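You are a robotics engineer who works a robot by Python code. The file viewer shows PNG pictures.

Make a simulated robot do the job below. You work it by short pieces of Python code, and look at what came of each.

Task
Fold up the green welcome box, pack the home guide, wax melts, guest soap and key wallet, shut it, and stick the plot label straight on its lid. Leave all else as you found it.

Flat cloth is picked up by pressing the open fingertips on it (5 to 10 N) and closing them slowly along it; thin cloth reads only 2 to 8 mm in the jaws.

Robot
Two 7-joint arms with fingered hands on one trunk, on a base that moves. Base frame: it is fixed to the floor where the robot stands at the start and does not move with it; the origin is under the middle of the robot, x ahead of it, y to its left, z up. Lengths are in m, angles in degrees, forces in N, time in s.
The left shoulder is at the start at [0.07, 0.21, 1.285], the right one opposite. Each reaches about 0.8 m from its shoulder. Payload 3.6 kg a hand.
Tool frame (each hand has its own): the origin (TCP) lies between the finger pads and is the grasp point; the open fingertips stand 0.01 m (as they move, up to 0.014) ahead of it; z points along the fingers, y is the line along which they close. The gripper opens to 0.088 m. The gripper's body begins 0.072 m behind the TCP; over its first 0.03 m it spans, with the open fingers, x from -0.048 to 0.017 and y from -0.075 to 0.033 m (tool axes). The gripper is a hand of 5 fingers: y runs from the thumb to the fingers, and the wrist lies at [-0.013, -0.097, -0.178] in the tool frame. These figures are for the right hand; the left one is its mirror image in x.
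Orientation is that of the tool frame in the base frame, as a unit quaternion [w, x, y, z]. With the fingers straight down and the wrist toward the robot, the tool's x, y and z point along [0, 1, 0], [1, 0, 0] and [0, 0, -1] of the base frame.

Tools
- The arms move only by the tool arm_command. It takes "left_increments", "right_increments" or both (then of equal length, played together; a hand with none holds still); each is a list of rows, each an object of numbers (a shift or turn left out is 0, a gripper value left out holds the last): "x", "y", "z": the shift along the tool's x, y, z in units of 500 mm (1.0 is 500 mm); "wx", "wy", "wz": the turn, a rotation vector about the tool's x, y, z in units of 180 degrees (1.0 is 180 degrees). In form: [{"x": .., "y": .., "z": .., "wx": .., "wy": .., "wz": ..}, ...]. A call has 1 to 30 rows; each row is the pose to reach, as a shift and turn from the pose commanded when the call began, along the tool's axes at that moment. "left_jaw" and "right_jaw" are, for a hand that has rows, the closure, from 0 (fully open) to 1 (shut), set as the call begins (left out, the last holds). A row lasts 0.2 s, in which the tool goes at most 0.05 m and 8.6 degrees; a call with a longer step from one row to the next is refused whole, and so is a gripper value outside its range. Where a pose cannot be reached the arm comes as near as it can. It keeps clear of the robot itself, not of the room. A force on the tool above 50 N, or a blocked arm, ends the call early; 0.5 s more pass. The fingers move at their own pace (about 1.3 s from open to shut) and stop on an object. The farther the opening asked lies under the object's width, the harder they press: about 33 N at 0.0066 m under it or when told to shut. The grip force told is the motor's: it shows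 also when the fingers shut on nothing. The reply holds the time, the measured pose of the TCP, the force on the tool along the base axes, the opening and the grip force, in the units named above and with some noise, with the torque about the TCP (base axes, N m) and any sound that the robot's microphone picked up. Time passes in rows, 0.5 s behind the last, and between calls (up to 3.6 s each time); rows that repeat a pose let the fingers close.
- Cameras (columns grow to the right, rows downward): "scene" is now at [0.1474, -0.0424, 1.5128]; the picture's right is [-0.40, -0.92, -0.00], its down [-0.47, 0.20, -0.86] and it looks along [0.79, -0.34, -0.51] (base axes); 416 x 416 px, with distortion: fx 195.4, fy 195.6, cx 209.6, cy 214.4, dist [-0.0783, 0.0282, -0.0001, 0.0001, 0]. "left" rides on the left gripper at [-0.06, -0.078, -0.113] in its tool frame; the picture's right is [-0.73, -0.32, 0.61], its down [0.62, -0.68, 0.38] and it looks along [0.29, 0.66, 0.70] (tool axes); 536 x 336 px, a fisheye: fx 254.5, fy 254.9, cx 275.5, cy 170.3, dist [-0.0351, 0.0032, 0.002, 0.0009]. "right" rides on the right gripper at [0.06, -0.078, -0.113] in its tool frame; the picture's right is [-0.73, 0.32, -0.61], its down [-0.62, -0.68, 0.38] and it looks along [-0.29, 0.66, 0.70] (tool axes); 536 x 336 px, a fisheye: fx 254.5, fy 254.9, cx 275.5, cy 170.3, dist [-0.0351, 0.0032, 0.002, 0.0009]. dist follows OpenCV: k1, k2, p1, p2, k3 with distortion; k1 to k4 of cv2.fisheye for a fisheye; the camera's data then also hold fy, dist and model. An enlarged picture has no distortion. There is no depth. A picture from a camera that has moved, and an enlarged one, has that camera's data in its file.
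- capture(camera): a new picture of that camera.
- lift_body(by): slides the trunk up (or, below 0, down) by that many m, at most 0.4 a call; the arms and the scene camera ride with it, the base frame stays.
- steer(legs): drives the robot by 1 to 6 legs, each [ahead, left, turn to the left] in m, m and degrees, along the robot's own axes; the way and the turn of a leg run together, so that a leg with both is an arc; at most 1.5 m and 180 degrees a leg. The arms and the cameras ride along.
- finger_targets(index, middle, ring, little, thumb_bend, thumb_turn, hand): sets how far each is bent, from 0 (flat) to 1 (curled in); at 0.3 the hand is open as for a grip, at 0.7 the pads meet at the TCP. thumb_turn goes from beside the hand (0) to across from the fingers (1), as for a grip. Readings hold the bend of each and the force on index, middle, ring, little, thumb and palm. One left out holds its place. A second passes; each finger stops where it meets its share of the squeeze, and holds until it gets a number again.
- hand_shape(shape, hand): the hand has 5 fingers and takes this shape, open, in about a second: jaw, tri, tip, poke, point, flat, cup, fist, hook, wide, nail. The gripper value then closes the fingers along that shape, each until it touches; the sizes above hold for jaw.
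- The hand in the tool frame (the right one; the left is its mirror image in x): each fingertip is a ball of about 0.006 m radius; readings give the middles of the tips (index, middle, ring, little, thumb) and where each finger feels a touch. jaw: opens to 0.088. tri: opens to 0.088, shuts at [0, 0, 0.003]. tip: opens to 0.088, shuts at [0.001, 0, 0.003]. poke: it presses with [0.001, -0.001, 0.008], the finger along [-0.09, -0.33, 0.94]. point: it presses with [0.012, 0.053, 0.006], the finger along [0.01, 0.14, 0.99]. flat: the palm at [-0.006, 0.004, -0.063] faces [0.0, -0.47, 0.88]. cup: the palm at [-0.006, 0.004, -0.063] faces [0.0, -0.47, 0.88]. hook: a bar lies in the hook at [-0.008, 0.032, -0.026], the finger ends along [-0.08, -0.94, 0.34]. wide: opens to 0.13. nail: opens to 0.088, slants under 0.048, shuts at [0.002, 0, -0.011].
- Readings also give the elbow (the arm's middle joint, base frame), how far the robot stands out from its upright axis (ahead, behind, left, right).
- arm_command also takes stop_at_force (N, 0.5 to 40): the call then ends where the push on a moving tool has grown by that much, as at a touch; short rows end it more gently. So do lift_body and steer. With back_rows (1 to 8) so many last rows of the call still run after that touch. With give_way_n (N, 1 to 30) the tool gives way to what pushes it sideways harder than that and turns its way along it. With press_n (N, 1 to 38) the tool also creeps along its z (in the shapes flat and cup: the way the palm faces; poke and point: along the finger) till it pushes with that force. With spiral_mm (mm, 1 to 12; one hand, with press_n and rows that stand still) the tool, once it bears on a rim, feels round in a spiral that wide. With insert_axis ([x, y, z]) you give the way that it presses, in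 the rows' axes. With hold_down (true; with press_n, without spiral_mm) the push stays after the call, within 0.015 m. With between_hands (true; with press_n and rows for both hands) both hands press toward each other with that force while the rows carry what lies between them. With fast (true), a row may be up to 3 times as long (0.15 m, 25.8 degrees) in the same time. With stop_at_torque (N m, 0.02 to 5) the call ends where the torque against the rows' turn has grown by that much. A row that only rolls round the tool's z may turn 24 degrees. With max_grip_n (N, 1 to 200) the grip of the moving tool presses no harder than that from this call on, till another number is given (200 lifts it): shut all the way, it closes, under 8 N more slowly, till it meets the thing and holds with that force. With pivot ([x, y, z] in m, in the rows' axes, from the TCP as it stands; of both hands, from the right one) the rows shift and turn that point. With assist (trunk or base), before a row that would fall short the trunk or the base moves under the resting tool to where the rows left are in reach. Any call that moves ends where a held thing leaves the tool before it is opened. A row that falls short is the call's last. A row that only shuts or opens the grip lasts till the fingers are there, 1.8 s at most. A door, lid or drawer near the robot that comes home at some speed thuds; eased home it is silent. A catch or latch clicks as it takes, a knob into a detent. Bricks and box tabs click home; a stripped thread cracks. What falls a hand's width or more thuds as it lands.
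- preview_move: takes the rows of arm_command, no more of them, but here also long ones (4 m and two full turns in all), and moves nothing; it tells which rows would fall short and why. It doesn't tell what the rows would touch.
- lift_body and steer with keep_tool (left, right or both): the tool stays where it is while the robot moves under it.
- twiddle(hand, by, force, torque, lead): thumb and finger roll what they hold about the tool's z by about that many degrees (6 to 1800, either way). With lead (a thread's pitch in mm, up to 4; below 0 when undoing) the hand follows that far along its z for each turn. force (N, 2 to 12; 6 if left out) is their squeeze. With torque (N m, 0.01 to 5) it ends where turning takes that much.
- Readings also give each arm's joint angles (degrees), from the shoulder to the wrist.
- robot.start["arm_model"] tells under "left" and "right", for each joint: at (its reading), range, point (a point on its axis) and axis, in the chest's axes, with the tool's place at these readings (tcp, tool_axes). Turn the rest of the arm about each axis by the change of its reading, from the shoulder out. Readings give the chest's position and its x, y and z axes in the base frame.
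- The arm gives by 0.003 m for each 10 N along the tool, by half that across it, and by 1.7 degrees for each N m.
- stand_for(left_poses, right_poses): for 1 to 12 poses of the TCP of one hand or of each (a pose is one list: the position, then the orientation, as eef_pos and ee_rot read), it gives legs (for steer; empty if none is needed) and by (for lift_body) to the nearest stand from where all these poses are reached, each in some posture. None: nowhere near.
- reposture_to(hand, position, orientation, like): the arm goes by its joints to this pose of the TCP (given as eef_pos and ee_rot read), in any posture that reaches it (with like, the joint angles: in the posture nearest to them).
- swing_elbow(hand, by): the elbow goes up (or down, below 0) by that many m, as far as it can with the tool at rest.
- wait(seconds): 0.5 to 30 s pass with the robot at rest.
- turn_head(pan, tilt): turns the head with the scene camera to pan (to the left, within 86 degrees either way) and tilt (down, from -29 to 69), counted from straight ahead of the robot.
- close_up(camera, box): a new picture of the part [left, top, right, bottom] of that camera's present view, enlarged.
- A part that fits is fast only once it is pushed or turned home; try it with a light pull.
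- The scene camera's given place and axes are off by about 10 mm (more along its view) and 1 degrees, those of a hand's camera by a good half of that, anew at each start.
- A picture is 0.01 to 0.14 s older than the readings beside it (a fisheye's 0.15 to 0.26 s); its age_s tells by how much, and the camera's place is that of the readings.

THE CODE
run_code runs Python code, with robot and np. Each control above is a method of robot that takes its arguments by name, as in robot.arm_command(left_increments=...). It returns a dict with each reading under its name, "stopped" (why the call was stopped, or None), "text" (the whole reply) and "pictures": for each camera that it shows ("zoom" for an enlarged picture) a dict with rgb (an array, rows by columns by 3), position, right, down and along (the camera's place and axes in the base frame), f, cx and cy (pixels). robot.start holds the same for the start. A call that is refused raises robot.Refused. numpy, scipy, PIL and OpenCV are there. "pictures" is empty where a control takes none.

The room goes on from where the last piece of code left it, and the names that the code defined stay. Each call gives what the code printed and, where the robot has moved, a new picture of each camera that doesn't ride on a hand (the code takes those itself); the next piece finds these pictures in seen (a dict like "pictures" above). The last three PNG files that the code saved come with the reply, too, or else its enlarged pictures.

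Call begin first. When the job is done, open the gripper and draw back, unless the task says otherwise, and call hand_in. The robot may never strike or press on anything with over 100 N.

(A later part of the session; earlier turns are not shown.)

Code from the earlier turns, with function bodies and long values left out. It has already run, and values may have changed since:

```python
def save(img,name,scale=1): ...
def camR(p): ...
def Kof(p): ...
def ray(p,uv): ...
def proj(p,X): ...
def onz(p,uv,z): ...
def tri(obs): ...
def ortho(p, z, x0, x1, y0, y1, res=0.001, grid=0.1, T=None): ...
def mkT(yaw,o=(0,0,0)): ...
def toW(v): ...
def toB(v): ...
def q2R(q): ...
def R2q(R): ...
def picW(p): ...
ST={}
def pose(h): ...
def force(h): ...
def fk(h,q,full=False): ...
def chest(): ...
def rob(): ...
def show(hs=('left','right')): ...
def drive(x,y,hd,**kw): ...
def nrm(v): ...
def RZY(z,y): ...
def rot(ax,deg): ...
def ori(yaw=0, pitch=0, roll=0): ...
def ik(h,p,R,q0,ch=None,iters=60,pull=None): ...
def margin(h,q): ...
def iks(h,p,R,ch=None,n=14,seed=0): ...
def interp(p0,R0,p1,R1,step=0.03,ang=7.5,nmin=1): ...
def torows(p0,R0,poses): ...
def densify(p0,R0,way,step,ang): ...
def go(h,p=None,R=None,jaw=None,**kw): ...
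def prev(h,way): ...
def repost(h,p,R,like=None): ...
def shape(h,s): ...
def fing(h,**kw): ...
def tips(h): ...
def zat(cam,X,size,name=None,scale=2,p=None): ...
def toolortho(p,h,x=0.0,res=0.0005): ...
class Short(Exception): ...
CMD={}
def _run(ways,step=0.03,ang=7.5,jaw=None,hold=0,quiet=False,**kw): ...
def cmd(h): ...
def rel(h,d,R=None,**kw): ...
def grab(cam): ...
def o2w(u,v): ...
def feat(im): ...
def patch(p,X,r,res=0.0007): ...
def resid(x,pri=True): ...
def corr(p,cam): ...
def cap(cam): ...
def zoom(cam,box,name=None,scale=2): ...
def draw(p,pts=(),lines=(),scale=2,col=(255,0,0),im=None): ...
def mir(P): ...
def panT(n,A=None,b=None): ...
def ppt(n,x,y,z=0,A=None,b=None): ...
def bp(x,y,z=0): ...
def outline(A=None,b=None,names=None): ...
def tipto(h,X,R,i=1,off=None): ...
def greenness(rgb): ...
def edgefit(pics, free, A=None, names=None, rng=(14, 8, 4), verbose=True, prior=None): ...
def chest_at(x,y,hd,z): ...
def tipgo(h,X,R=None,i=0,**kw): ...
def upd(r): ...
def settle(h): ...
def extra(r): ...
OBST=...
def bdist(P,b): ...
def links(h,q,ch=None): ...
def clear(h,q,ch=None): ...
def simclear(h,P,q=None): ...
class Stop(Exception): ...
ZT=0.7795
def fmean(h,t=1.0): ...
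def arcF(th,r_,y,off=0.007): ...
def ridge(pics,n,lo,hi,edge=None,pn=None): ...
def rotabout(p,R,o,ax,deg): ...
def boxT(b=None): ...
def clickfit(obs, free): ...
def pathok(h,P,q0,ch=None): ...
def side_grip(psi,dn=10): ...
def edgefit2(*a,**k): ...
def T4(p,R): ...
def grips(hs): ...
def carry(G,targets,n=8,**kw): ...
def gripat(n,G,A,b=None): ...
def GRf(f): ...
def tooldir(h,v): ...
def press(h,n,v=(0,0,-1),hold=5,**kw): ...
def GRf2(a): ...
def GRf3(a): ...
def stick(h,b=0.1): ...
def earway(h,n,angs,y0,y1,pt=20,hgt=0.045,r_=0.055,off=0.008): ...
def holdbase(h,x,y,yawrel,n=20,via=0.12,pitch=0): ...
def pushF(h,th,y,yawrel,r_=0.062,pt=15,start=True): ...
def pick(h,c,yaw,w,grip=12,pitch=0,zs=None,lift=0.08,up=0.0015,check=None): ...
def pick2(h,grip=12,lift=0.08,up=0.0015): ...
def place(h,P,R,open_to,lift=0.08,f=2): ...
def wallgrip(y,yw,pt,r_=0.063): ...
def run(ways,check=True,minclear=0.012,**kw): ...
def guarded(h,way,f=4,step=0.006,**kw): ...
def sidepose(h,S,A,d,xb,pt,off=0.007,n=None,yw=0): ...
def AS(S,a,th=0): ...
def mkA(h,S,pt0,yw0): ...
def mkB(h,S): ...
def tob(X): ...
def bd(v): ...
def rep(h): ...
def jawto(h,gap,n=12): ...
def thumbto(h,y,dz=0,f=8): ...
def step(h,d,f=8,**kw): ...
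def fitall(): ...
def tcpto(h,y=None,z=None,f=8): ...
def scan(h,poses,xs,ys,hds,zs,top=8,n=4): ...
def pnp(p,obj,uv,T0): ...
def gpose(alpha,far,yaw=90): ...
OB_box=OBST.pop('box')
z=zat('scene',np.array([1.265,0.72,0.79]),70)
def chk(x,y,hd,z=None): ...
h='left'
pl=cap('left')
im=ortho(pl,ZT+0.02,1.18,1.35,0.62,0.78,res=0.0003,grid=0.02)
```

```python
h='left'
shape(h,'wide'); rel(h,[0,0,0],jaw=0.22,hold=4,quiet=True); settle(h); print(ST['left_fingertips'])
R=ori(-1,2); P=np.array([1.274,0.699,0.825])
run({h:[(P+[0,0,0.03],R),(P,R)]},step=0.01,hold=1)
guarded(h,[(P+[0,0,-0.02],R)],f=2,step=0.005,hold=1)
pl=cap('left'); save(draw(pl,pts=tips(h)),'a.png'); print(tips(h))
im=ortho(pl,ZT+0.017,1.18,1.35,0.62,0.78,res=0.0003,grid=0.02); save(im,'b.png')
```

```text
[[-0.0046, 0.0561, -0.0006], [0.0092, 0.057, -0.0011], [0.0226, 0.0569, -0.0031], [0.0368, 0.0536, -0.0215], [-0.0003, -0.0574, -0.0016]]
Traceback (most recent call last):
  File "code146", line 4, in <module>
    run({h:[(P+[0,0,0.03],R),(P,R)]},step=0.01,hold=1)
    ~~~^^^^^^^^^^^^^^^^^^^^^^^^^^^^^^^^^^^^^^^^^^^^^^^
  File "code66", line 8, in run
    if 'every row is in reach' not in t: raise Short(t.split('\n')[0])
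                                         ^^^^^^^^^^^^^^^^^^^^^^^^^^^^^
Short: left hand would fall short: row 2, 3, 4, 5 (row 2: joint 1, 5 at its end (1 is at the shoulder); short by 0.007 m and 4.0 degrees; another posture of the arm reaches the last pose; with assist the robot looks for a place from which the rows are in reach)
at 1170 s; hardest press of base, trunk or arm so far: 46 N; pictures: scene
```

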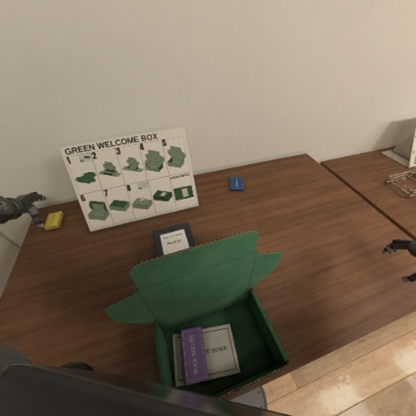

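```python
h='left'
for yaw in(-1,12):
  for m in iks(h,np.array([1.274,0.699,0.792]),ori(yaw,2),n=25)[:5]: print(yaw,m,clear(h,m[1]))
for m in iks(h,np.array([1.20,0.70,0.92]),ori(0,10),n=25)[:8]: print(m,clear(h,m[1]))
```

```text
-1 (27.18869515191823, array([ 47.,  61., -44.,  29.,  86., -38., -17.]), array([0.9 , 0.64, 1.04])) (0.012024513309791394, 'cam', 'card')
-1 (27.092437362497552, array([ 58.,  64., -78.,  29., 111., -32., -18.]), array([0.9 , 0.64, 1.06])) (0.013322017691948317, 'cam', 'card')
-1 (27.066853859042514, array([ 48.,  62., -50.,  29.,  90., -37., -17.]), array([0.9 , 0.64, 1.05])) (0.0158803330230032, 'cam', 'card')
-1 (27.05609087933351, array([  67.,   64., -101.,   29.,  129.,  -28.,  -22.]), array([0.91, 0.64, 1.07])) (0.013042975236633912, 'cam', 'card')
-1 (27.02958966122882, array([ 64.,  64., -93.,  29., 122., -30., -21.]), array([0.91, 0.64, 1.07])) (0.011672977491154833, 'cam', 'card')
12 (36.43174453303209, array([ 42.,  62., -40.,  38.,  64., -39.,  14.]), array([0.89, 0.65, 1.04])) (-0.006908340153772154, 'cam', 'card')
12 (36.30723395695393, array([ 37.,  58., -20.,  38.,  52., -44.,  10.]), array([0.89, 0.64, 1.02])) (-0.0031910590363431815, 'cam', 'card')
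12 (36.307204912251606, array([ 44.,  63., -45.,  38.,  67., -38.,  15.]), array([0.89, 0.65, 1.04])) (-0.006375688665657388, 'cam', 'card')
12 (36.23299109541748, array([ 44.,  63., -46.,  38.,  67., -38.,  15.]), array([0.89, 0.65, 1.04])) (-0.0066480144785177955, 'cam', 'card')
12 (36.18335970815756, array([ 54.,  66., -70.,  38.,  80., -33.,  18.]), array([0.9 , 0.65, 1.06])) (-0.003916981189762005, 'cam', 'card')
(46.580835674696615, array([ 31., 100., -54.,  84.,  78., -24.,  31.]), array([0.8 , 0.75, 1.18])) (0.058030431828946925, 'cam', 'card')
(33.738976120854346, array([ 104.,   99., -113.,   84.,   71.,  -36.,   24.]), array([0.79, 0.75, 1.13])) (0.06134350298201515, 'cam', 'card')
(29.920617877105812, array([-16., 117., -34.,  84., 114.,  -2.,  20.]), array([0.84, 0.69, 1.26])) (0.059126713274171634, 'cam', 'card')
(28.554617209922412, array([-18., 118., -34.,  84.,   9.,   1., 126.]), array([0.85, 0.69, 1.26])) (0.06016808624871379, 'cam', 'card')
(28.5020877949283, array([-18., 118., -34.,  84.,  14.,   1., 121.]), array([0.85, 0.69, 1.26])) (0.06013297626765685, 'cam', 'card')
(28.180633176883447, array([-19., 119., -34.,  84.,  46.,   1.,  90.]), array([0.85, 0.69, 1.26])) (0.05885196629813933, 'cam', 'card')
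(28.11838696341293, array([-19., 119., -34.,  84.,  45.,   1.,  90.]), array([0.85, 0.69, 1.26])) (0.05987474948654548, 'cam', 'card')
(21.96960777340825, array([-44.,  77.,  44.,  84.,  66., -43.,  20.]), array([0.78, 0.75, 1.09])) (0.05943344766705213, 'cam', 'card')
at 1170 s; hardest press of base, trunk or arm so far: 46 N; pictures: none, as the robot has not moved
```

```python
h='left'
run({h:[(np.array([1.19,0.705,0.90]),ori(0,14))]},step=0.02)
print(ST['left_elbow'] if 'left_elbow' in ST else [k for k in ST if 'elbow' in k])
r=upd(robot.swing_elbow(hand=h,by=-0.08)); print(extra(r)); CMD.clear(); show((h,))
R=ori(-4,2); P=np.array([1.274,0.701,0.825])
run({h:[(P+[0,0,0.03],R),(P,R)]},step=0.01,hold=1,minclear=0.008)
guarded(h,[(P+[0,0,-0.02],R)],f=2,step=0.005,hold=1,minclear=0.008)
pl=cap('left'); save(draw(pl,pts=tips(h)),'a.png'); print(tips(h))
im=ortho(pl,ZT+0.017,1.18,1.35,0.62,0.78,res=0.0003,grid=0.02); save(im,'b.png')
```

```text
left at [1.1898 0.7047 0.8991] err [-0.2 -0.3 -0.9] ang 0.2 F [ 0.1 -0.1 -1. ] gap 0.1007 q [-15, 116, -39, 87, 140, 8, -8] ff [0.0, 0.0, 0.1, 0.0, 0.0, 0.0] 
[1.0886, -0.0227, 1.2493]
['left hand out of reach, approached as far as the arm can: row 1']
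left p [1.1896 0.7048 0.8986] z [ 0.24  0.   -0.97] y [0.97 0.   0.24] F [ 1.1 -0.2  0.4] gap 0.1007 q [-11.6, 113.2, -39.6, 87.0, 152.9, 6.8, -23.7] ff [0.0, 0.0, 0.0, 0.0, 0.0, 0.0]
t 1172.8 rob [  0.4941   0.322  -28.6   ] chest z 1.1442 stopped None
Traceback (most recent call last):
  File "code148", line 6, in <module>
    run({h:[(P+[0,0,0.03],R),(P,R)]},step=0.01,hold=1,minclear=0.008)
    ~~~^^^^^^^^^^^^^^^^^^^^^^^^^^^^^^^^^^^^^^^^^^^^^^^^^^^^^^^^^^^^^^
  File "code66", line 8, in run
    if 'every row is in reach' not in t: raise Short(t.split('\n')[0])
                                         ^^^^^^^^^^^^^^^^^^^^^^^^^^^^^
Short: left hand would fall short: row 9, 10, 11, 12, 13 (row 9: joint 1 at its end (1 is at the shoulder); short by 0.005 m and 1.0 degrees; another posture of the arm reaches the last pose; with assist the robot looks for a place from which the rows are in reach)
at 1173 s; hardest press of base, trunk or arm so far: 46 N; pictures: scene
```

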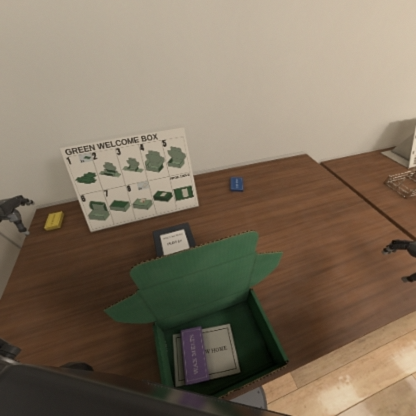

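```python
h='left'
P1=np.array([1.13,0.73,0.95]); R1=ori(0,12)
run({h:[(P1,R1)]},step=0.02)
S=iks(h,P1,R1,n=25)
for m in S[:6]: print(m)
repost(h,P1,R1,like=[45,100,-60,100,70,-35,35]); CMD.clear()
R=ori(-4,2); P=np.array([1.274,0.701,0.825])
run({h:[(P+[-0.02,0,0.05],R),(P,R)]},step=0.015,hold=1,minclear=0.008)
guarded(h,[(P+[0,0,-0.02],R)],f=2,step=0.005,hold=1,minclear=0.008)
pl=cap('left'); save(draw(pl,pts=tips(h)),'a.png'); print(tips(h))
im=ortho(pl,ZT+0.017,1.18,1.35,0.62,0.78,res=0.0003,grid=0.02); save(im,'b.png')
```

```text
left at [1.1311 0.7319 0.9493] err [ 1.1  1.9 -0.7] ang 0.3 F [ 0.1 -0.2  0.3] gap 0.1007 q [14, 122, -61, 98, 137, 1, -12] ff [0.1, 0.1, 0.0, 0.0, 0.1, 0.0] 
(33.10340264796859, array([ 92., 114., -98.,  98.,  72., -37.,  22.]), array([0.71, 0.78, 1.13]))
(26.943093002964403, array([  22.,  120.,  -63.,   98., -109.,    5., -130.]), array([0.76, 0.74, 1.27]))
(26.402505089167647, array([ 20., 121., -62.,  98.,  68.,  -4.,  55.]), array([0.76, 0.74, 1.27]))
(24.98748398216189, array([ 15., 122., -61.,  98.,  31.,  -2.,  94.]), array([0.77, 0.73, 1.28]))
(24.81646860968094, array([ 14., 122., -60.,  98.,  22.,  -1., 104.]), array([0.77, 0.73, 1.28]))
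(24.69147659992157, array([  49.,  115.,  -75.,   98., -103.,   19., -147.]), array([0.73, 0.77, 1.22]))
[]
left p [1.1301 0.7294 0.9502] z [ 0.21 -0.   -0.98] y [0.98 0.   0.21] F [0.5 0.  0.4] gap 0.1007 q [38.2, 116.8, -70.0, 98.1, 80.2, -13.4, 34.5] ff [0.1, 0.0, 0.0, 0.0, 0.0, 0.1]
t 1175.9 rob [  0.4941   0.322  -28.6   ] chest z 1.1441 stopped None
left at [1.2731 0.7027 0.8218] err [-0.9  1.7 -3.2] ang 0.3 F [-0.4  0.5 -0.5] gap 0.1007 q [48, 66, -48, 34, 90, -41, -18] ff [0.0, 0.0, 0.0, 0.1, 0.0, 0.0] 
left at [1.2736 0.7015 0.8033] err [-0.4  0.5 -1.7] ang 0.3 F [-0.2 -0.6 -0.6] gap 0.1007 q [49, 62, -47, 28, 91, -40, -24] ff [0.0, 0.1, 0.0, 0.0, 0.0, 0.1] 
[[1.3292 0.693  0.8057]
 [1.331  0.7067 0.8063]
 [1.3322 0.7205 0.8076]
 [1.3292 0.7339 0.8255]
 [1.2163 0.7052 0.8031]]
at 1181 s; hardest press of base, trunk or arm so far: 46 N; pictures: scene, a.png, b.png
```

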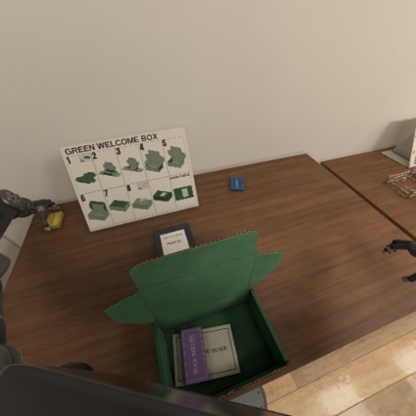

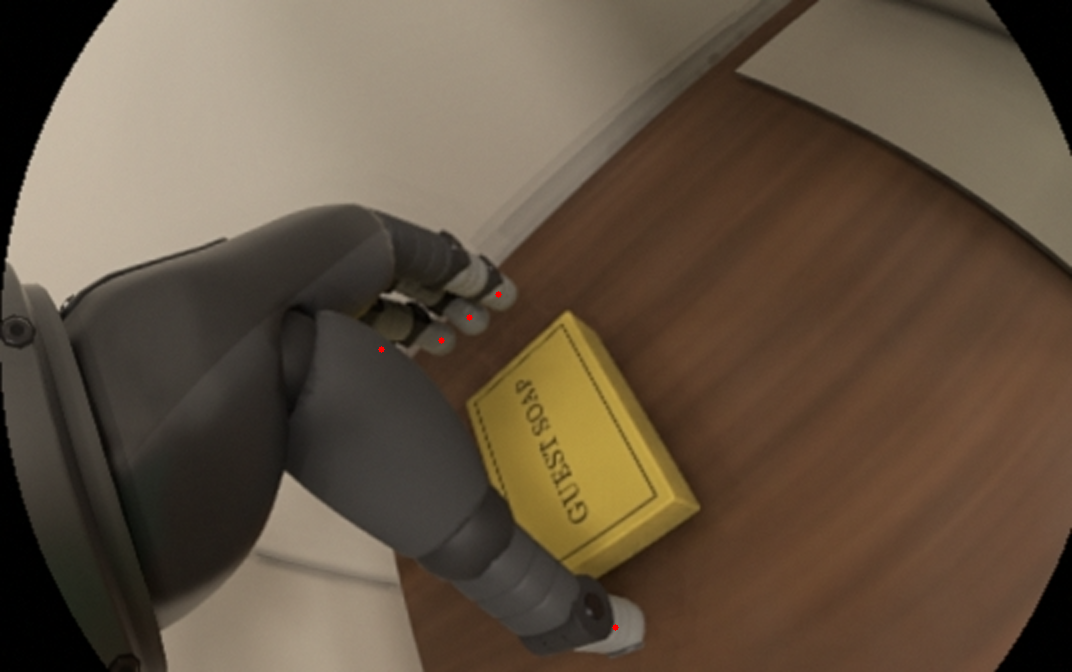

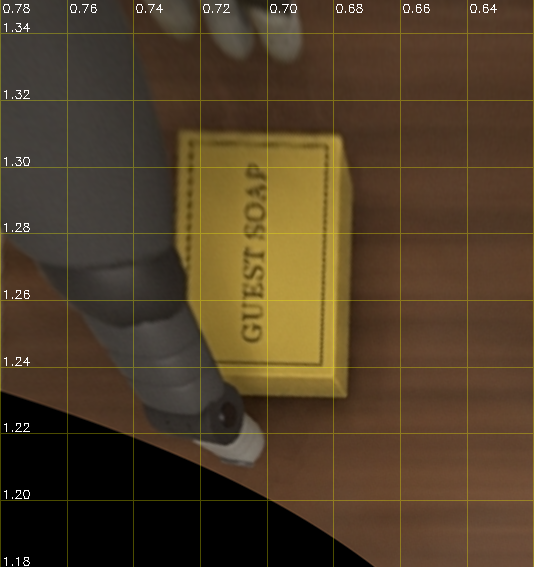

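```python
h='left'
R=ori(-3,1)
go(h,np.array([1.274,0.699,0.80]),R,jaw=0.33,step=0.004,hold=3,minclear=0.005)
rel(h,[0,0,-0.016],step=0.003,stop_at_force=2,minclear=0)
rel(h,[0,0,0.0025],step=0.003,quiet=True,minclear=0)
rel(h,[0,0,0],jaw=1,max_grip_n=14,hold=5,minclear=0); print(ST.get('left_touch'),tips(h))
rel(h,[0,0,0.02],step=0.005,minclear=0); r=upd(robot.wait(seconds=1.5)); print(ST.get('left_touch'),ST['left_finger_gap'])
pl=cap('left'); save(pl['rgb'],'a.png',2)
```

```text
left at [1.2739 0.6989 0.8008] err [-0.1 -0.1  0.8] ang 0.3 F [-0.1 -0.3  0.2] gap 0.0879 q [50, 61, -47, 26, 90, -41, -23] ff [0.1, 0.0, 0.0, 0.0, 0.1, 0.0] 
  > ["stopped in row 6 (left hand): the force on the tool changed by as much as was asked; the commanded pose now lies on the row's line, as far along as the tool got"]
left at [1.2747 0.701  0.7915] err [0.8 2.1 6.7] ang 0.0 F [-1.2  0.   3. ] gap 0.0795 q [54, 56, -45, 15, 92, -41, -32] ff [6.9, 1.9, 0.0, 0.0, 11.3, 0.0] STOP
left at [1.2743 0.6991 0.7911] err [ 0.2  0.1 -0.3] ang 0.1 F [0.  0.1 0.4] gap 0.072 q [52, 58, -46, 20, 91, -40, -28] ff [6.5, 3.0, 2.3, 0.1, 11.6, 0.0] 
[[-0.0053, 0.0381, -0.0053], [0.0086, 0.0375, 0.0028], [0.0237, 0.038, 0.0001], None, [-0.0003, -0.0363, -0.002]] [[1.3159 0.6916 0.7877]
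 [1.3168 0.7055 0.7896]
 [1.3176 0.7195 0.7917]
 [1.3149 0.7334 0.804 ]
 [1.2349 0.7021 0.7868]]
left at [1.2741 0.6989 0.8104] err [ 0.1 -0.1 -1. ] ang 0.1 F [ 0.4  0.2 -0.2] gap 0.0733 q [49, 63, -47, 30, 89, -41, -19] ff [6.9, 3.2, 2.7, 0.1, 12.7, 0.0] 
[[-0.0044, 0.038, -0.0053], [0.0085, 0.0383, 0.0047], [0.0233, 0.0378, 0.0005], None, [0.0005, -0.0368, -0.0042]] 0.0743
at 1189 s; hardest press of base, trunk or arm so far: 46 N; pictures: scene, a.png
```

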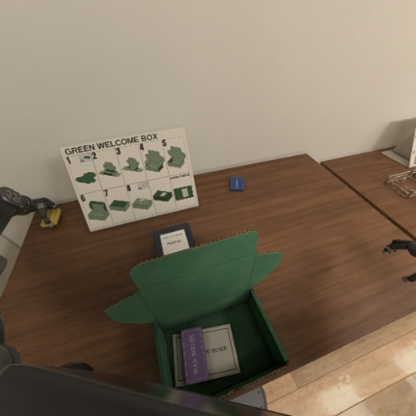

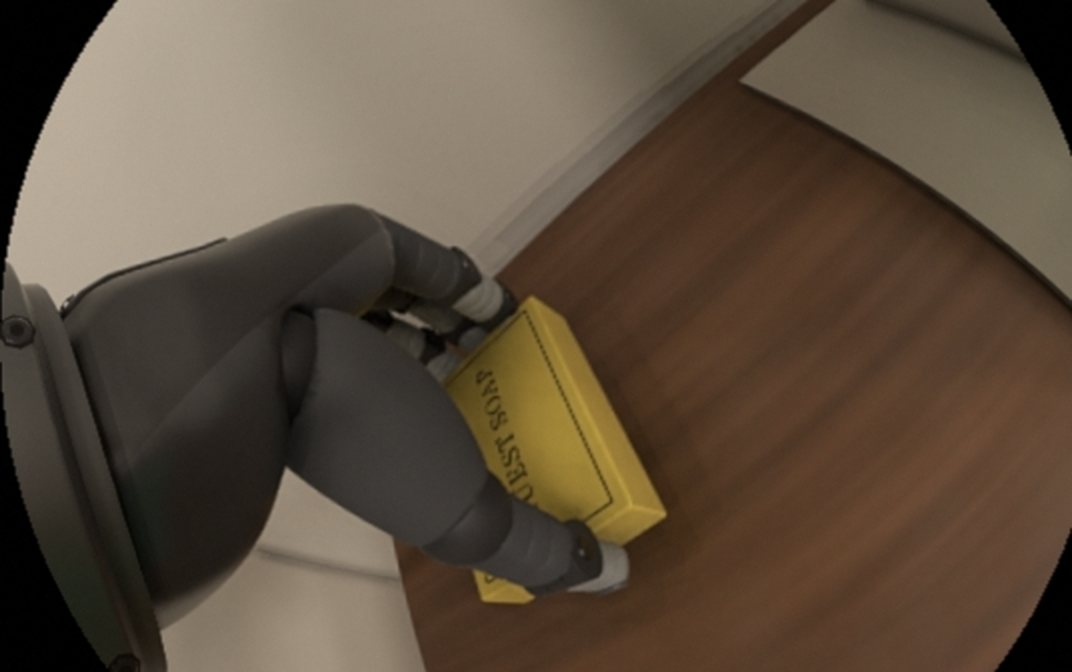

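```python
h='left'
run({h:[(np.array([1.255,0.705,0.86]),ori(-4,3)),(np.array([1.12,0.72,0.90]),ori(-4,5))]},step=0.015,minclear=0.008)
upd(robot.lift_body(by=0.10)); CMD.clear(); show((h,)); print(ST.get('left_touch'))
OB_box=OBST.pop('box')
scan(h,[(np.array([0.692,0.228,0.80]),ori(-5,0)),(np.array([0.69,0.228,0.93]),ori(-5,0)),(np.array([0.66,0.45,0.93]),ori(-5,3))],[0.1,0.17,0.24],[-0.1,0.0,0.1,0.2],[-28,-10,10],[1.15,1.25],top=8)
OBST['box']=OB_box
```

```text
left at [1.1201 0.7196 0.8992] err [ 0.1 -0.4 -0.8] ang 0.3 F [ 0.5  0.3 -0.7] gap 0.0743 q [25, 113, -66, 95, 97, -11, 18] ff [6.3, 3.3, 2.8, 0.0, 12.3, 0.0] 
left p [1.12   0.7189 0.9989] z [ 0.09 -0.   -1.  ] y [ 0.99 -0.07  0.09] F [-0.4 -0.3 -0.8] gap 0.0743 q [26.4, 113.1, -66.3, 94.9, 96.8, -11.2, 18.1] ff [6.3, 3.4, 2.7, 0.0, 12.2, 0.1]
t 1194.2 rob [  0.4941   0.322  -28.6   ] chest z 1.244 stopped None
[[-0.0049, 0.0383, -0.005], [0.0093, 0.0381, 0.0042], [0.0229, 0.038, -0.0003], None, [0.0002, -0.0378, -0.004]]
(24.4, (0.1, -0.1, -28, 1.25), 40, 0.041, [17, 86, -69, 87, 14, -15, 92])
(24.4, (0.1, 0.0, -28, 1.25), 30, 0.041, [30, 79, -76, 96, 17, -32, 89])
(24.4, (0.17, -0.1, -10, 1.15), 26, 0.041, [27, 83, -55, 109, 43, -38, 52])
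(24.1, (0.17, -0.1, -10, 1.25), 28, 0.04, [29, 72, -68, 94, 28, -29, 61])
(23.9, (0.1, -0.1, -28, 1.15), 30, 0.04, [32, 100, -75, 101, 42, -19, 68])
(23.3, (0.24, -0.1, 10, 1.25), 28, 0.039, [37, 54, -70, 96, 31, -39, 43])
(22.5, (0.1, -0.1, -10, 1.25), 33, 0.038, [27, 59, -50, 78, 46, -33, 31])
(22.2, (0.1, 0.0, -10, 1.25), 22, 0.039, [33, 52, -58, 85, 30, -43, 49])
at 1194 s; hardest press of base, trunk or arm so far: 46 N; pictures: scene
```

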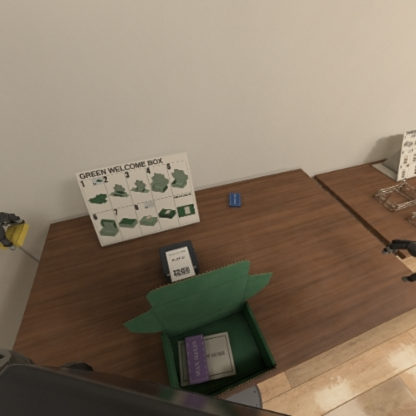

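```python
hd=rob()[2]
for s in[(0.42,0.19,hd),(0.25,0.17,hd),(0.15,0.16,hd),(0.03,0.15,hd),(0.03,0.0,hd),(0.03,-0.1,hd)]: print(s,chk(*s))
r=drive(0.42,0.19,hd); assert not r['stopped']
r=drive(0.02,0.15,hd); assert not r['stopped']
show(('left',))
```

```text
(0.42, 0.19, np.float64(-28.6)) [('left', (0.09808058668615535, 'palm', 'card')), ('right', (0.25060112468272955, 'palm', 'table'))]
(0.25, 0.17, np.float64(-28.6)) [('left', (0.068805945326181, 'cam', 'lid')), ('right', (0.2847083916098981, 'palm', 'table'))]
(0.15, 0.16, np.float64(-28.6)) [('left', (0.0993808111661143, 'cam', 'lid')), ('right', (0.3415699942187676, 'palm', 'table'))]
(0.03, 0.15, np.float64(-28.6)) [('left', (0.14783862693034613, 'palm', 'lid')), ('right', (0.4300164427883123, 'palm', 'table'))]
(0.03, 0.0, np.float64(-28.6)) [('left', (0.08218357643440688, 'palm', 'lid')), ('right', (0.4300164427883123, 'palm', 'table'))]
(0.03, -0.1, np.float64(-28.6)) [('left', (0.08201126075492385, 'palm', 'lid')), ('right', (0.4399369039445026, 'palm', 'table'))]
drive [  0.4218   0.192  -28.6   ] None
drive [  0.0304   0.1429 -28.7   ] None
left p [0.658  0.5443 0.998 ] z [ 0.09 -0.   -1.  ] y [ 0.99 -0.07  0.09] F [-0.9 -0.  -0.6] gap 0.0727 q [26.4, 113.4, -66.3, 95.1, 96.7, -11.1, 18.2] ff [7.0, 3.0, 2.4, 0.0, 12.1, 0.1]
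t 1198.8 rob [  0.0304   0.1429 -28.7   ] chest z 1.2424 stopped None
at 1199 s; hardest press of base, trunk or arm so far: 46 N; pictures: scene
```

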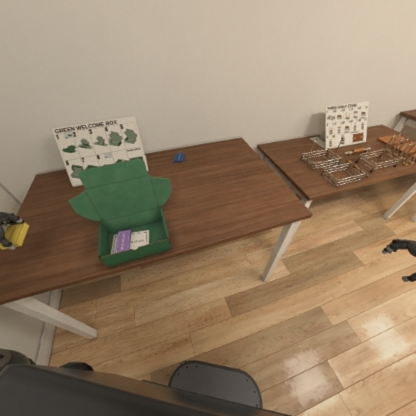

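```python
h='left'
r=drive(0.04,-0.08,rob()[2]); CMD.clear(); show((h,))
upd(robot.turn_head(pan=50,tilt=42))
OB_box=OBST.pop('box')
R=ori(-4,0); P=np.array([0.691,0.229,0.80])
run({h:[(P+[-0.003,0,0.12],R)]},step=0.02)
guarded(h,[(P+[0,0,0.03],R)],f=3,step=0.01)
pl=cap('left'); save(pl['rgb'],'a.png',2); z=zat('scene',bp(0,0,0.05),120,'b.png'); print(ST.get('left_touch'))
```

```text
drive [  0.0387  -0.081  -28.4   ] None
left p [0.6648 0.3186 0.9993] z [ 0.09 -0.   -1.  ] y [ 0.99 -0.07  0.09] F [ 0.1 -0.1 -1.3] gap 0.0741 q [26.4, 113.4, -66.3, 95.1, 96.7, -11.2, 18.2] ff [6.0, 3.3, 2.9, 0.0, 12.3, 0.0]
t 1201.4 rob [  0.0387  -0.081  -28.4   ] chest z 1.2438 stopped None
left at [0.6881 0.2292 0.9198] err [ 0.1  0.2 -0.2] ang 0.5 F [ 0.2  0.1 -0.1] gap 0.0741 q [24, 95, -56, 94, 59, -26, 51] ff [6.2, 3.6, 2.7, 0.1, 12.2, 0.1] 
left at [0.6905 0.2296 0.8304] err [-0.5  0.6  0.4] ang 0.3 F [-0.2 -0.6 -0.4] gap 0.0721 q [20, 83, -58, 82, 50, -21, 54] ff [5.9, 2.8, 2.7, 0.0, 11.4, 0.0] 
[[-0.0057, 0.0376, -0.005], [0.0092, 0.036, 0.0036], [0.0224, 0.0375, 0.0013], None, [-0.0002, -0.0373, -0.0016]]
at 1209 s; hardest press of base, trunk or arm so far: 46 N; pictures: scene, a.png, b.png
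```

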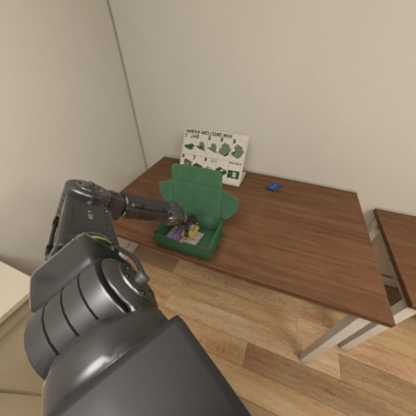

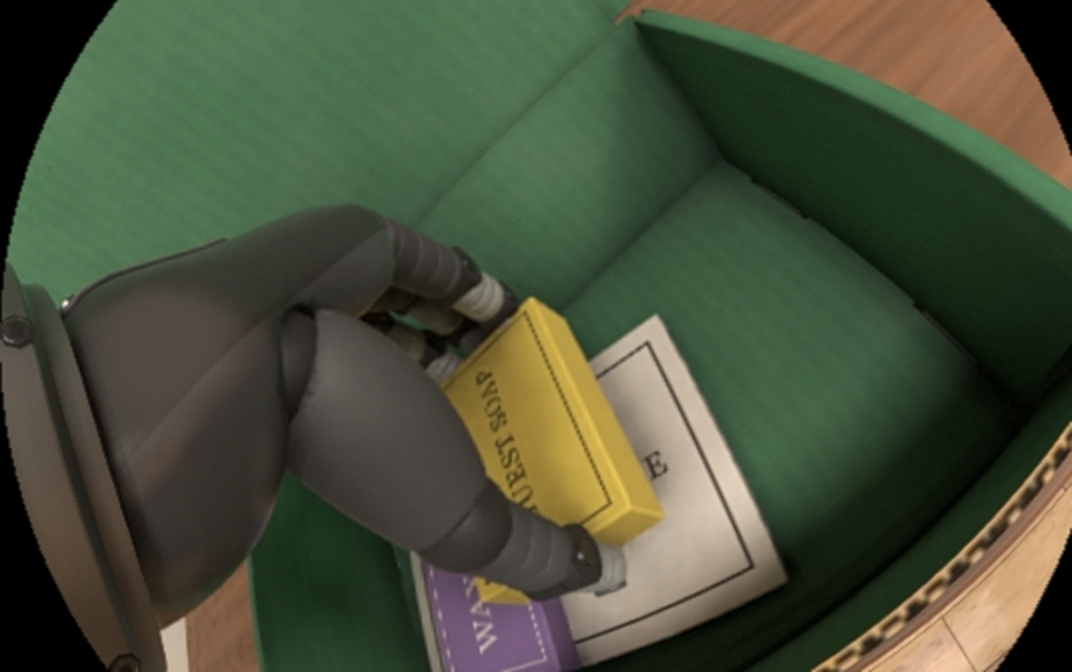

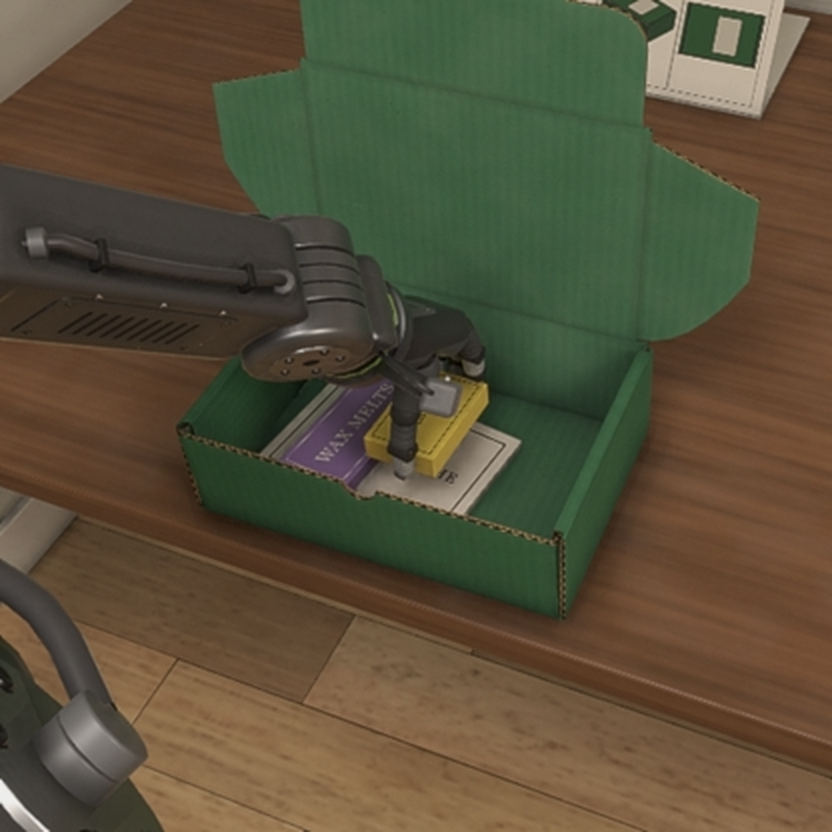

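```python
h='left'
guarded(h,[(P+[0,0,0.008],R)],f=2,step=0.006,minclear=0)
rel(h,[0,0,-0.016],step=0.003,stop_at_force=2,minclear=0)
rel(h,[0,0,0.001],jaw=0.33,hold=5,minclear=0)
rel(h,[0,0,0.025],step=0.006,minclear=0); rel(h,[-0.005,0,0.11],step=0.02,max_grip_n=200)
run({h:[(np.array([0.62,0.42,0.97]),ori(-10,12))]})
OBST['box']=OB_box
z=zat('scene',bp(0,0,0.05),120,'b.png')
z=zat('scene',np.array([1.25,-0.06,0.79]),70); im=ortho(z,ZT+0.012,1.17,1.35,-0.15,0.03,res=0.0003,grid=0.02); save(im,'c.png')
for yaw,pit in[(68,0),(60,0)]:
    print(yaw,pit); scan('right',[(np.array([1.25,-0.06,0.791]),ori(yaw,pit)),(np.array([1.22,-0.07,0.88]),ori(yaw,pit))],[0.5,0.53],[-0.12,-0.05,0.05],[25,40,55],[1.05,1.12],top=5)
```

```text
left at [0.692  0.2285 0.8095] err [ 1.  -0.5  1.5] ang 0.3 F [-0.3  0.7 -0.1] gap 0.074 q [19, 80, -58, 78, 47, -20, 55] ff [6.4, 3.0, 2.4, 0.0, 11.6, 0.0] 
  > ["stopped in row 6 (left hand): the force on the tool changed by as much as was asked; the commanded pose now lies on the row's line, as far along as the tool got"]
left at [0.6918 0.2283 0.7985] err [-0.2 -0.2  5. ] ang 0.1 F [ 0.5 -1.3 -0.4] gap 0.0739 q [19, 78, -58, 76, 46, -19, 56] ff [6.8, 3.1, 2.4, 0.0, 12.1, 0.1] STOP
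left at [0.6921 0.2287 0.8006] err [0.3 0.4 1.1] ang 0.0 F [-0.1  0.2 -0.1] gap 0.0889 q [19, 78, -58, 77, 46, -19, 56] ff [0.1, 0.1, 0.0, 0.1, 0.0, 0.0] 
left at [0.6891 0.2274 0.8262] err [-2.7 -0.9  1.7] ang 0.0 F [ 0.1 -0.2 -0.2] gap 0.089 q [19, 82, -58, 81, 47, -21, 56] ff [0.0, 0.0, 0.0, 0.0, 0.0, 0.1] 
left at [0.6857 0.2281 0.936 ] err [ 1.6  0.7 -0.2] ang 0.0 F [-0.4 -0.  -0.1] gap 0.089 q [22, 98, -54, 96, 62, -27, 50] ff [0.0, 0.0, 0.1, 0.0, 0.0, 0.0] 
left at [0.624  0.4224 0.9704] err [4.  2.4 0.4] ang 0.5 F [ 0.1  0.5 -0.5] gap 0.089 q [1, 113, -76, 78, 66, 34, 55] ff [0.0, 0.0, 0.1, 0.0, 0.0, 0.0] 
68 0
(32.6, (0.5, -0.12, 55, 1.12), 36, 0.054, [54, 80, -76, 64, 124, -38, -49])
(30.7, (0.53, -0.05, 40, 1.12), 31, 0.056, [57, 69, -71, 67, 110, -44, -45])
(30.1, (0.53, -0.12, 25, 1.05), 30, 0.054, [86, 36, -100, 50, 119, -47, -40])
(30.1, (0.53, -0.12, 40, 1.12), 38, 0.05, [77, 60, -100, 64, 119, -36, -40])
(29.9, (0.53, 0.05, 40, 1.12), 30, 0.05, [40, 76, -55, 64, -60, 49, 119])
60 0
(33.6, (0.53, -0.05, 55, 1.05), 36, 0.056, [52, 100, -74, 85, 120, -35, -34])
(32.0, (0.5, -0.12, 55, 1.12), 40, 0.053, [53, 82, -76, 69, 114, -33, -33])
(31.3, (0.5, -0.05, 55, 1.12), 31, 0.052, [53, 89, -83, 69, 133, -32, -50])
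(31.3, (0.53, -0.12, 55, 1.05), 31, 0.056, [55, 91, -70, 85, 103, -38, -18])
(31.1, (0.5, 0.05, 40, 1.12), 31, 0.053, [56, 74, -74, 57, 124, -45, -56])
at 1219 s; hardest press of base, trunk or arm so far: 46 N; pictures: scene, b.png, c.png
```

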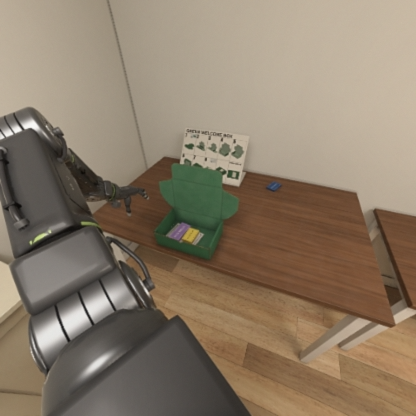

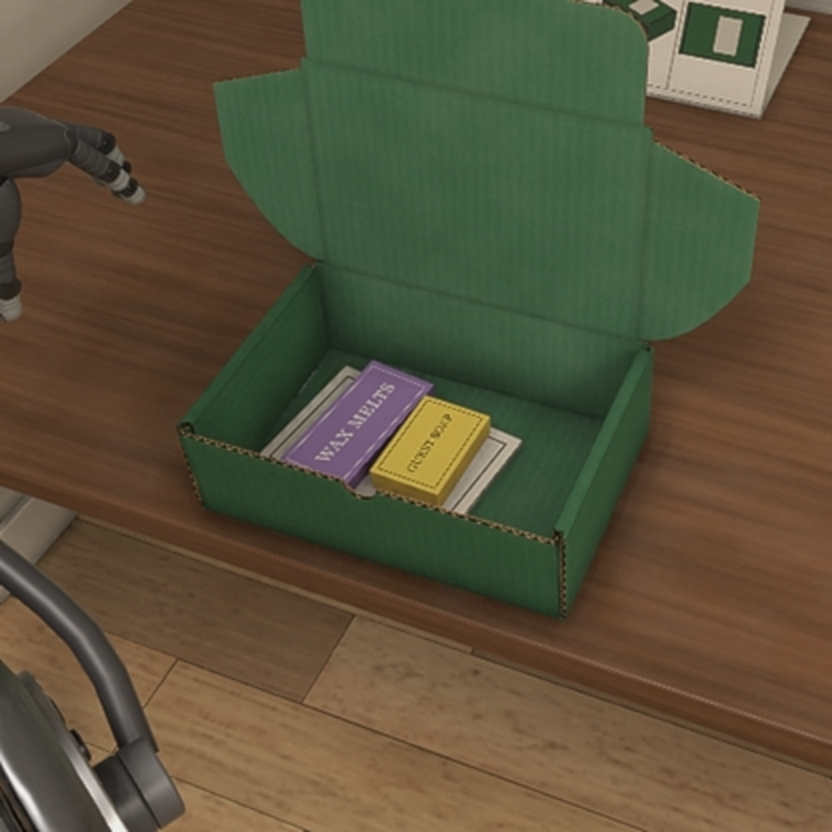

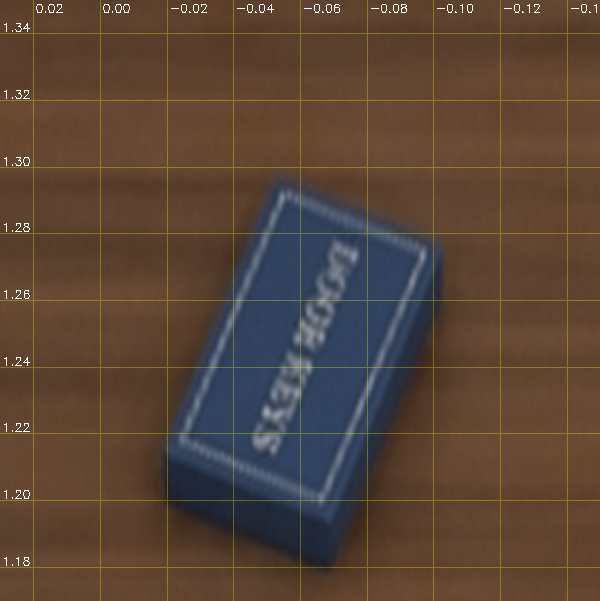

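```python
def loc(x,y,z):
    c=rob(); a=np.radians(c[2]); return np.array([c[0]+x*np.cos(a)-y*np.sin(a),c[1]+x*np.sin(a)+y*np.cos(a),z])
shape('left','jaw')
run({'left':[(loc(0.33,0.52,1.07),ori(rob()[2],25))]},jaw={'left':0.6})
for s in[(0.04,-0.08,0),(0.04,-0.08,30),(0.2,-0.1,30),(0.35,-0.1,30),(0.5,-0.09,30),(0.5,-0.09,42),(0.5,-0.09,42,1.12)]: print(s,chk(*s))
```

```text
left at [0.5802 0.2175 1.069 ] err [ 3.9 -1.9 -1. ] ang 0.3 F [-0.4  0.5  0. ] gap 0.0344 q [22, 133, -75, 122, 82, 30, 20] ff [0.0, 0.0, 0.0, 0.0, 0.0, 0.1] 
(0.04, -0.08, 0) [('left', (0.3271223717519268, 'palm', 'cab')), ('right', (0.2625657896635496, 'palm', 'table'))]
(0.04, -0.08, 30) [('left', (0.28835197012673214, 'palm', 'cab')), ('right', (0.25054485437079776, 'palm', 'table'))]
(0.2, -0.1, 30) [('left', (0.29297488947500633, 'palm', 'cab')), ('right', (0.25054485437079776, 'palm', 'table'))]
(0.35, -0.1, 30) [('left', (0.30379818697226607, 'palm', 'cab')), ('right', (0.25054485437079776, 'palm', 'table'))]
(0.5, -0.09, 30) [('left', (0.2553043202438239, 'palm', 'lid')), ('right', (0.25054485437079776, 'palm', 'table'))]
(0.5, -0.09, 42) [('left', (0.3100710446285186, 'palm', 'cab')), ('right', (0.22590198197051792, 'palm', 'card'))]
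(0.5, -0.09, 42, 1.12) [('left', (0.2022345424254592, 'palm', 'cab')), ('right', (0.1266448543707979, 'palm', 'table'))]
at 1222 s; hardest press of base, trunk or arm so far: 46 N; pictures: scene
```

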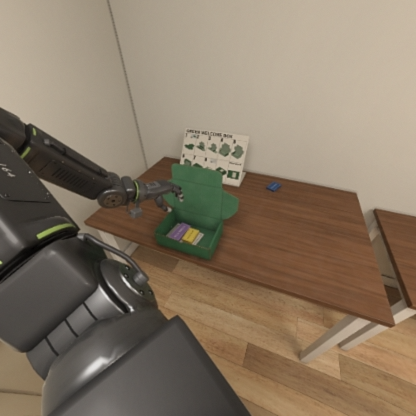

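```python
h='right'
r=drive(rob()[0],rob()[1],32); assert not r['stopped']
r=drive(0.49,-0.08,42); assert not r['stopped']; CMD.clear()
upd(robot.turn_head(pan=-35,tilt=45))
run({h:[(np.array([1.2,-0.07,1.0]),ori(66,3))]},jaw={h:0.18})
upd(robot.lift_body(by=-0.11)); CMD.clear(); show((h,))
R=ori(67.5,0); c=np.array([1.247,-0.06,0.84])+R[:,0]*0.005
run({h:[(c,R)]},step=0.015,hold=2)
pr=cap('right'); im=ortho(pr,ZT+0.012,1.17,1.35,-0.15,0.03,res=0.0003,grid=0.02); save(im,'c.png')
```

```text
drive [ 0.0389 -0.0825 29.6   ] None
drive [ 0.4785 -0.0789 42.7   ] None
right at [ 1.199  -0.0714  0.9983] err [-1.  -1.4 -1.7] ang 0.4 F [ 0.1 -0.9  0.1] gap 0.0712 q [60, 78, -66, 78, 105, -48, -32] ff [0.0, 0.0, 0.1, 0.0, 0.0, 0.0] 
right p [ 1.1992 -0.0703  0.8901] z [ 0.02  0.04 -1.  ] y [0.41 0.91 0.05] F [ 0.8 -0.4  0.1] gap 0.0712 q [61.6, 77.7, -67.9, 78.4, 105.5, -47.5, -32.4] ff [0.0, 0.0, 0.0, 0.0, 0.0, 0.0]
t 1233.9 rob [ 0.4785 -0.0789 42.6   ] chest z 1.1337 stopped None
right at [ 1.242  -0.0587  0.8368] err [-0.4 -0.6 -3.2] ang 0.3 F [-0.6  0.2 -0.8] gap 0.0712 q [61, 64, -67, 55, 108, -52, -46] ff [0.0, 0.1, 0.0, 0.0, 0.1, 0.0]
at 1236 s; hardest press of base, trunk or arm so far: 46 N; pictures: scene, c.png
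```

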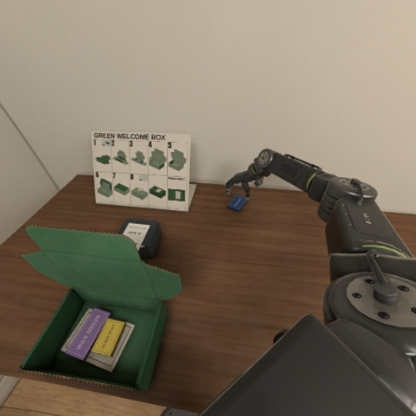

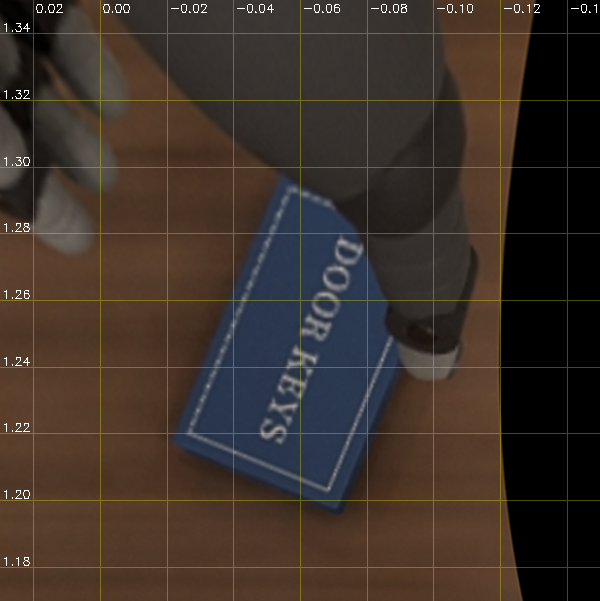

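```python
h='right'
R=ori(68,0); c=np.array([1.2485,-0.063,0.804])+R[:,0]*0.004
go(h,c,R,jaw=0.14,step=0.008,hold=2)
pick2(h,grip=12,lift=0.06,up=0.001)
print(ST.get('right_touch'))
pr=cap('right'); save(pr['rgb'],'a.png',2)
OB_box=OBST.pop('box')
scan(h,[(np.array([0.69,0.165,0.797]),ori(85,-8)),(np.array([0.69,0.165,0.92]),ori(85,-4)),(np.array([0.68,-0.05,0.92]),ori(75,0))],[0.2,0.27,0.34],[-0.1,0.0,0.1],[0,20,40],[1.15,1.25],top=8)
OBST['box']=OB_box
```

```text
right at [ 1.2443 -0.0619  0.8028] err [-0.5 -0.4 -1.2] ang 0.2 F [-0.2  0.8 -0.3] gap 0.0746 q [58, 60, -65, 49, 110, -50, -52] ff [0.1, 0.0, 0.1, 0.0, 0.0, 0.0] 
  > ["stopped in row 7 (right hand): the force on the tool changed by as much as was asked; the commanded pose now lies on the row's line, as far along as the tool got"]
right at [ 1.2453 -0.0607  0.7889] err [ 1.   1.1 11.1] ang 0.0 F [ 0.5 -0.5  0.7] gap 0.074 q [57, 58, -64, 46, 111, -50, -55] ff [0.0, 0.6, 0.0, 0.0, 0.1, 0.1] STOP
right at [ 1.2457 -0.061   0.7904] err [ 0.6 -0.5  1.3] ang 0.0 F [ 0.3 -0.5 -0.3] gap 0.0487 q [57, 58, -64, 46, 110, -50, -55] ff [6.0, 3.3, 1.7, 0.0, 10.9, 0.0] 
[[0.0051, 0.028, 0.0031], [-0.0092, 0.0278, 0.0031], [-0.0227, 0.0268, 0.0002], None, [0.0018, -0.0274, 0.0031]]
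right at [ 1.2447 -0.0622  0.854 ] err [-0.1 -1.7  4.2] ang 0.0 F [-0.4 -0.1 -0.6] gap 0.0485 q [62, 64, -64, 55, 106, -55, -46] ff [5.9, 3.8, 1.8, 0.1, 11.5, 0.0] 
[[0.0053, 0.0279, 0.0031], [-0.0091, 0.0283, 0.0039], [-0.0229, 0.027, 0.0002], None, [0.0014, -0.0262, 0.0032]]
(12.3, (0.2, 0.0, 40, 1.25), 17, 0.02, [50, 49, -84, 92, 61, -38, 3])
(12.3, (0.2, 0.1, 20, 1.15), 18, 0.02, [60, 43, -80, 100, 72, -54, -11])
(12.3, (0.27, 0.0, 0, 1.15), 14, 0.02, [63, 1, -87, 80, 66, -59, -8])
(12.2, (0.2, 0.0, 20, 1.25), 28, 0.02, [56, 20, -86, 71, 70, -44, -15])
(12.1, (0.2, 0.0, 0, 1.15), 17, 0.02, [66, -5, -85, 59, 78, -57, -25])
(12.1, (0.2, 0.0, 20, 1.15), 18, 0.02, [64, 26, -83, 86, 70, -55, -6])
(11.8, (0.2, 0.1, 0, 1.25), 24, 0.02, [56, 8, -86, 62, 78, -49, -36])
(11.8, (0.27, 0.1, 0, 1.15), 13, 0.02, [61, 19, -85, 96, 67, -60, -10])
at 1245 s; hardest press of base, trunk or arm so far: 46 N; pictures: scene, a.png
```

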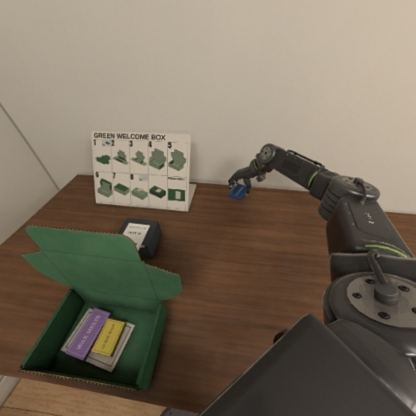

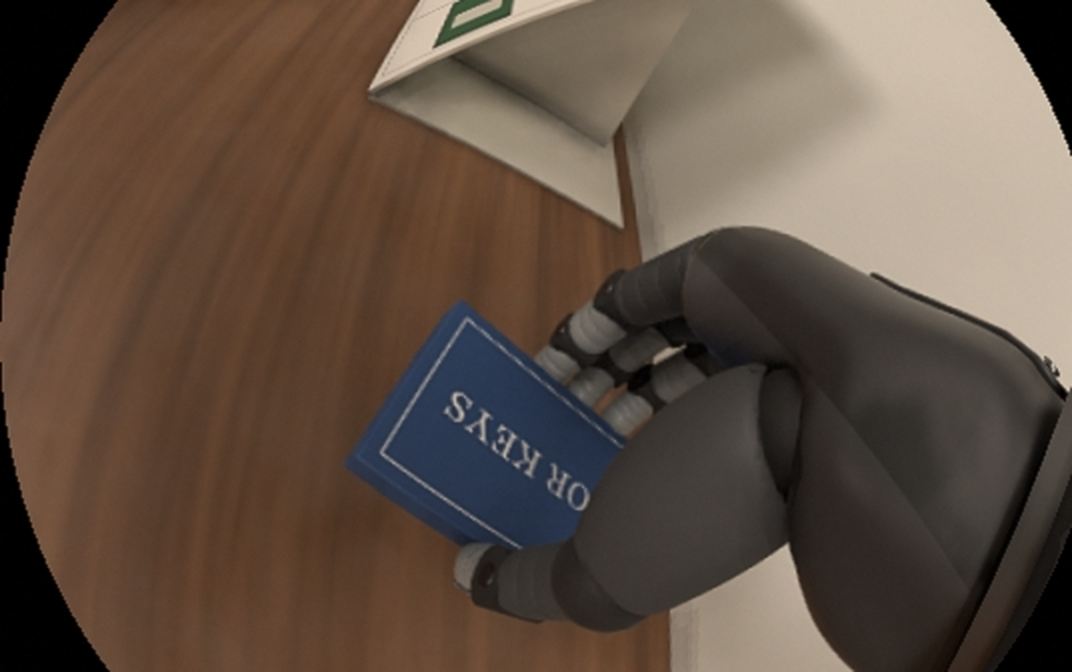

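```python
h='right'
run({h:[(np.array([1.16,-0.10,0.86]),ori(72,0))]},step=0.02)
upd(robot.lift_body(by=0.09)); CMD.clear()
print(chk(0.27,-0.08,42),chk(0.27,-0.08,20))
r=drive(0.27,-0.06,20); assert not r['stopped']; CMD.clear(); show()
run({h:[(np.array([0.80,-0.2,0.94]),ori(65,0))]},step=0.03)
r=upd(robot.steer(legs=[[0.035,0.11,0]],keep_tool='right')); print(extra(r)); CMD.clear(); show()
upd(robot.turn_head(pan=0,tilt=52))
```

```text
right at [ 1.1594 -0.1017  0.8616] err [-0.6 -1.7  1.6] ang 0.1 F [-0.2 -0.1 -0.6] gap 0.0485 q [51, 84, -64, 86, 110, -46, -40] ff [6.0, 3.6, 1.9, 0.0, 11.3, 0.1] 
[('left', (0.2704459778577775, 'palm', 'cab')), ('right', (0.20661519582129836, 'palm', 'lid'))] [('left', (0.29052735185698525, 'palm', 'cab')), ('right', (0.21149409158903024, 'palm', 'table'))]
drive [ 0.2683 -0.0655 20.6   ] None
left p [0.4002 0.5435 1.0496] z [ 0.4   0.14 -0.91] y [0.85 0.31 0.42] F [0.1 0.3 0.1] gap 0.0344 q [21.3, 133.0, -75.1, 121.7, 81.5, 29.5, 21.0] ff [0.0, 0.0, 0.1, 0.0, 0.0, 0.1]
right p [ 0.8921 -0.3379  0.9529] z [ 0.  0. -1.] y [0.64 0.76 0.  ] F [-0.1 -0.2  0. ] gap 0.0485 q [55.5, 84.2, -68.6, 85.8, 111.0, -45.7, -40.0] ff [6.4, 3.4, 1.9, 0.0, 11.6, 0.0]
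t 1251.2 rob [ 0.2683 -0.0655 20.6   ] chest z 1.2219 stopped None
right at [ 0.798  -0.2003  0.942 ] err [-2.  -0.3  2. ] ang 0.1 F [ 0.7 -0.8 -0.7] gap 0.0485 q [53, 83, -69, 113, 92, -42, -21] ff [6.2, 3.6, 1.6, 0.0, 11.5, 0.0] 
[]
left p [0.393  0.656  1.0501] z [ 0.4   0.15 -0.91] y [0.85 0.31 0.42] F [-0.2 -0.1  0.8] gap 0.0344 q [21.3, 133.1, -75.2, 121.8, 81.5, 29.6, 21.0] ff [0.0, 0.1, 0.0, 0.0, 0.1, 0.0]
right p [ 0.799  -0.2025  0.9415] z [ 0.  0. -1.] y [0.42 0.91 0.  ] F [0.7 1.  0. ] gap 0.0473 q [48.7, 94.3, -69.9, 102.7, 119.4, -41.5, -53.8] ff [6.5, 3.1, 2.0, 0.0, 11.7, 0.0]
t 1256.1 rob [ 0.2614  0.0511 20.6   ] chest z 1.2214 stopped None
at 1258 s; hardest press of base, trunk or arm so far: 46 N; pictures: scene
```

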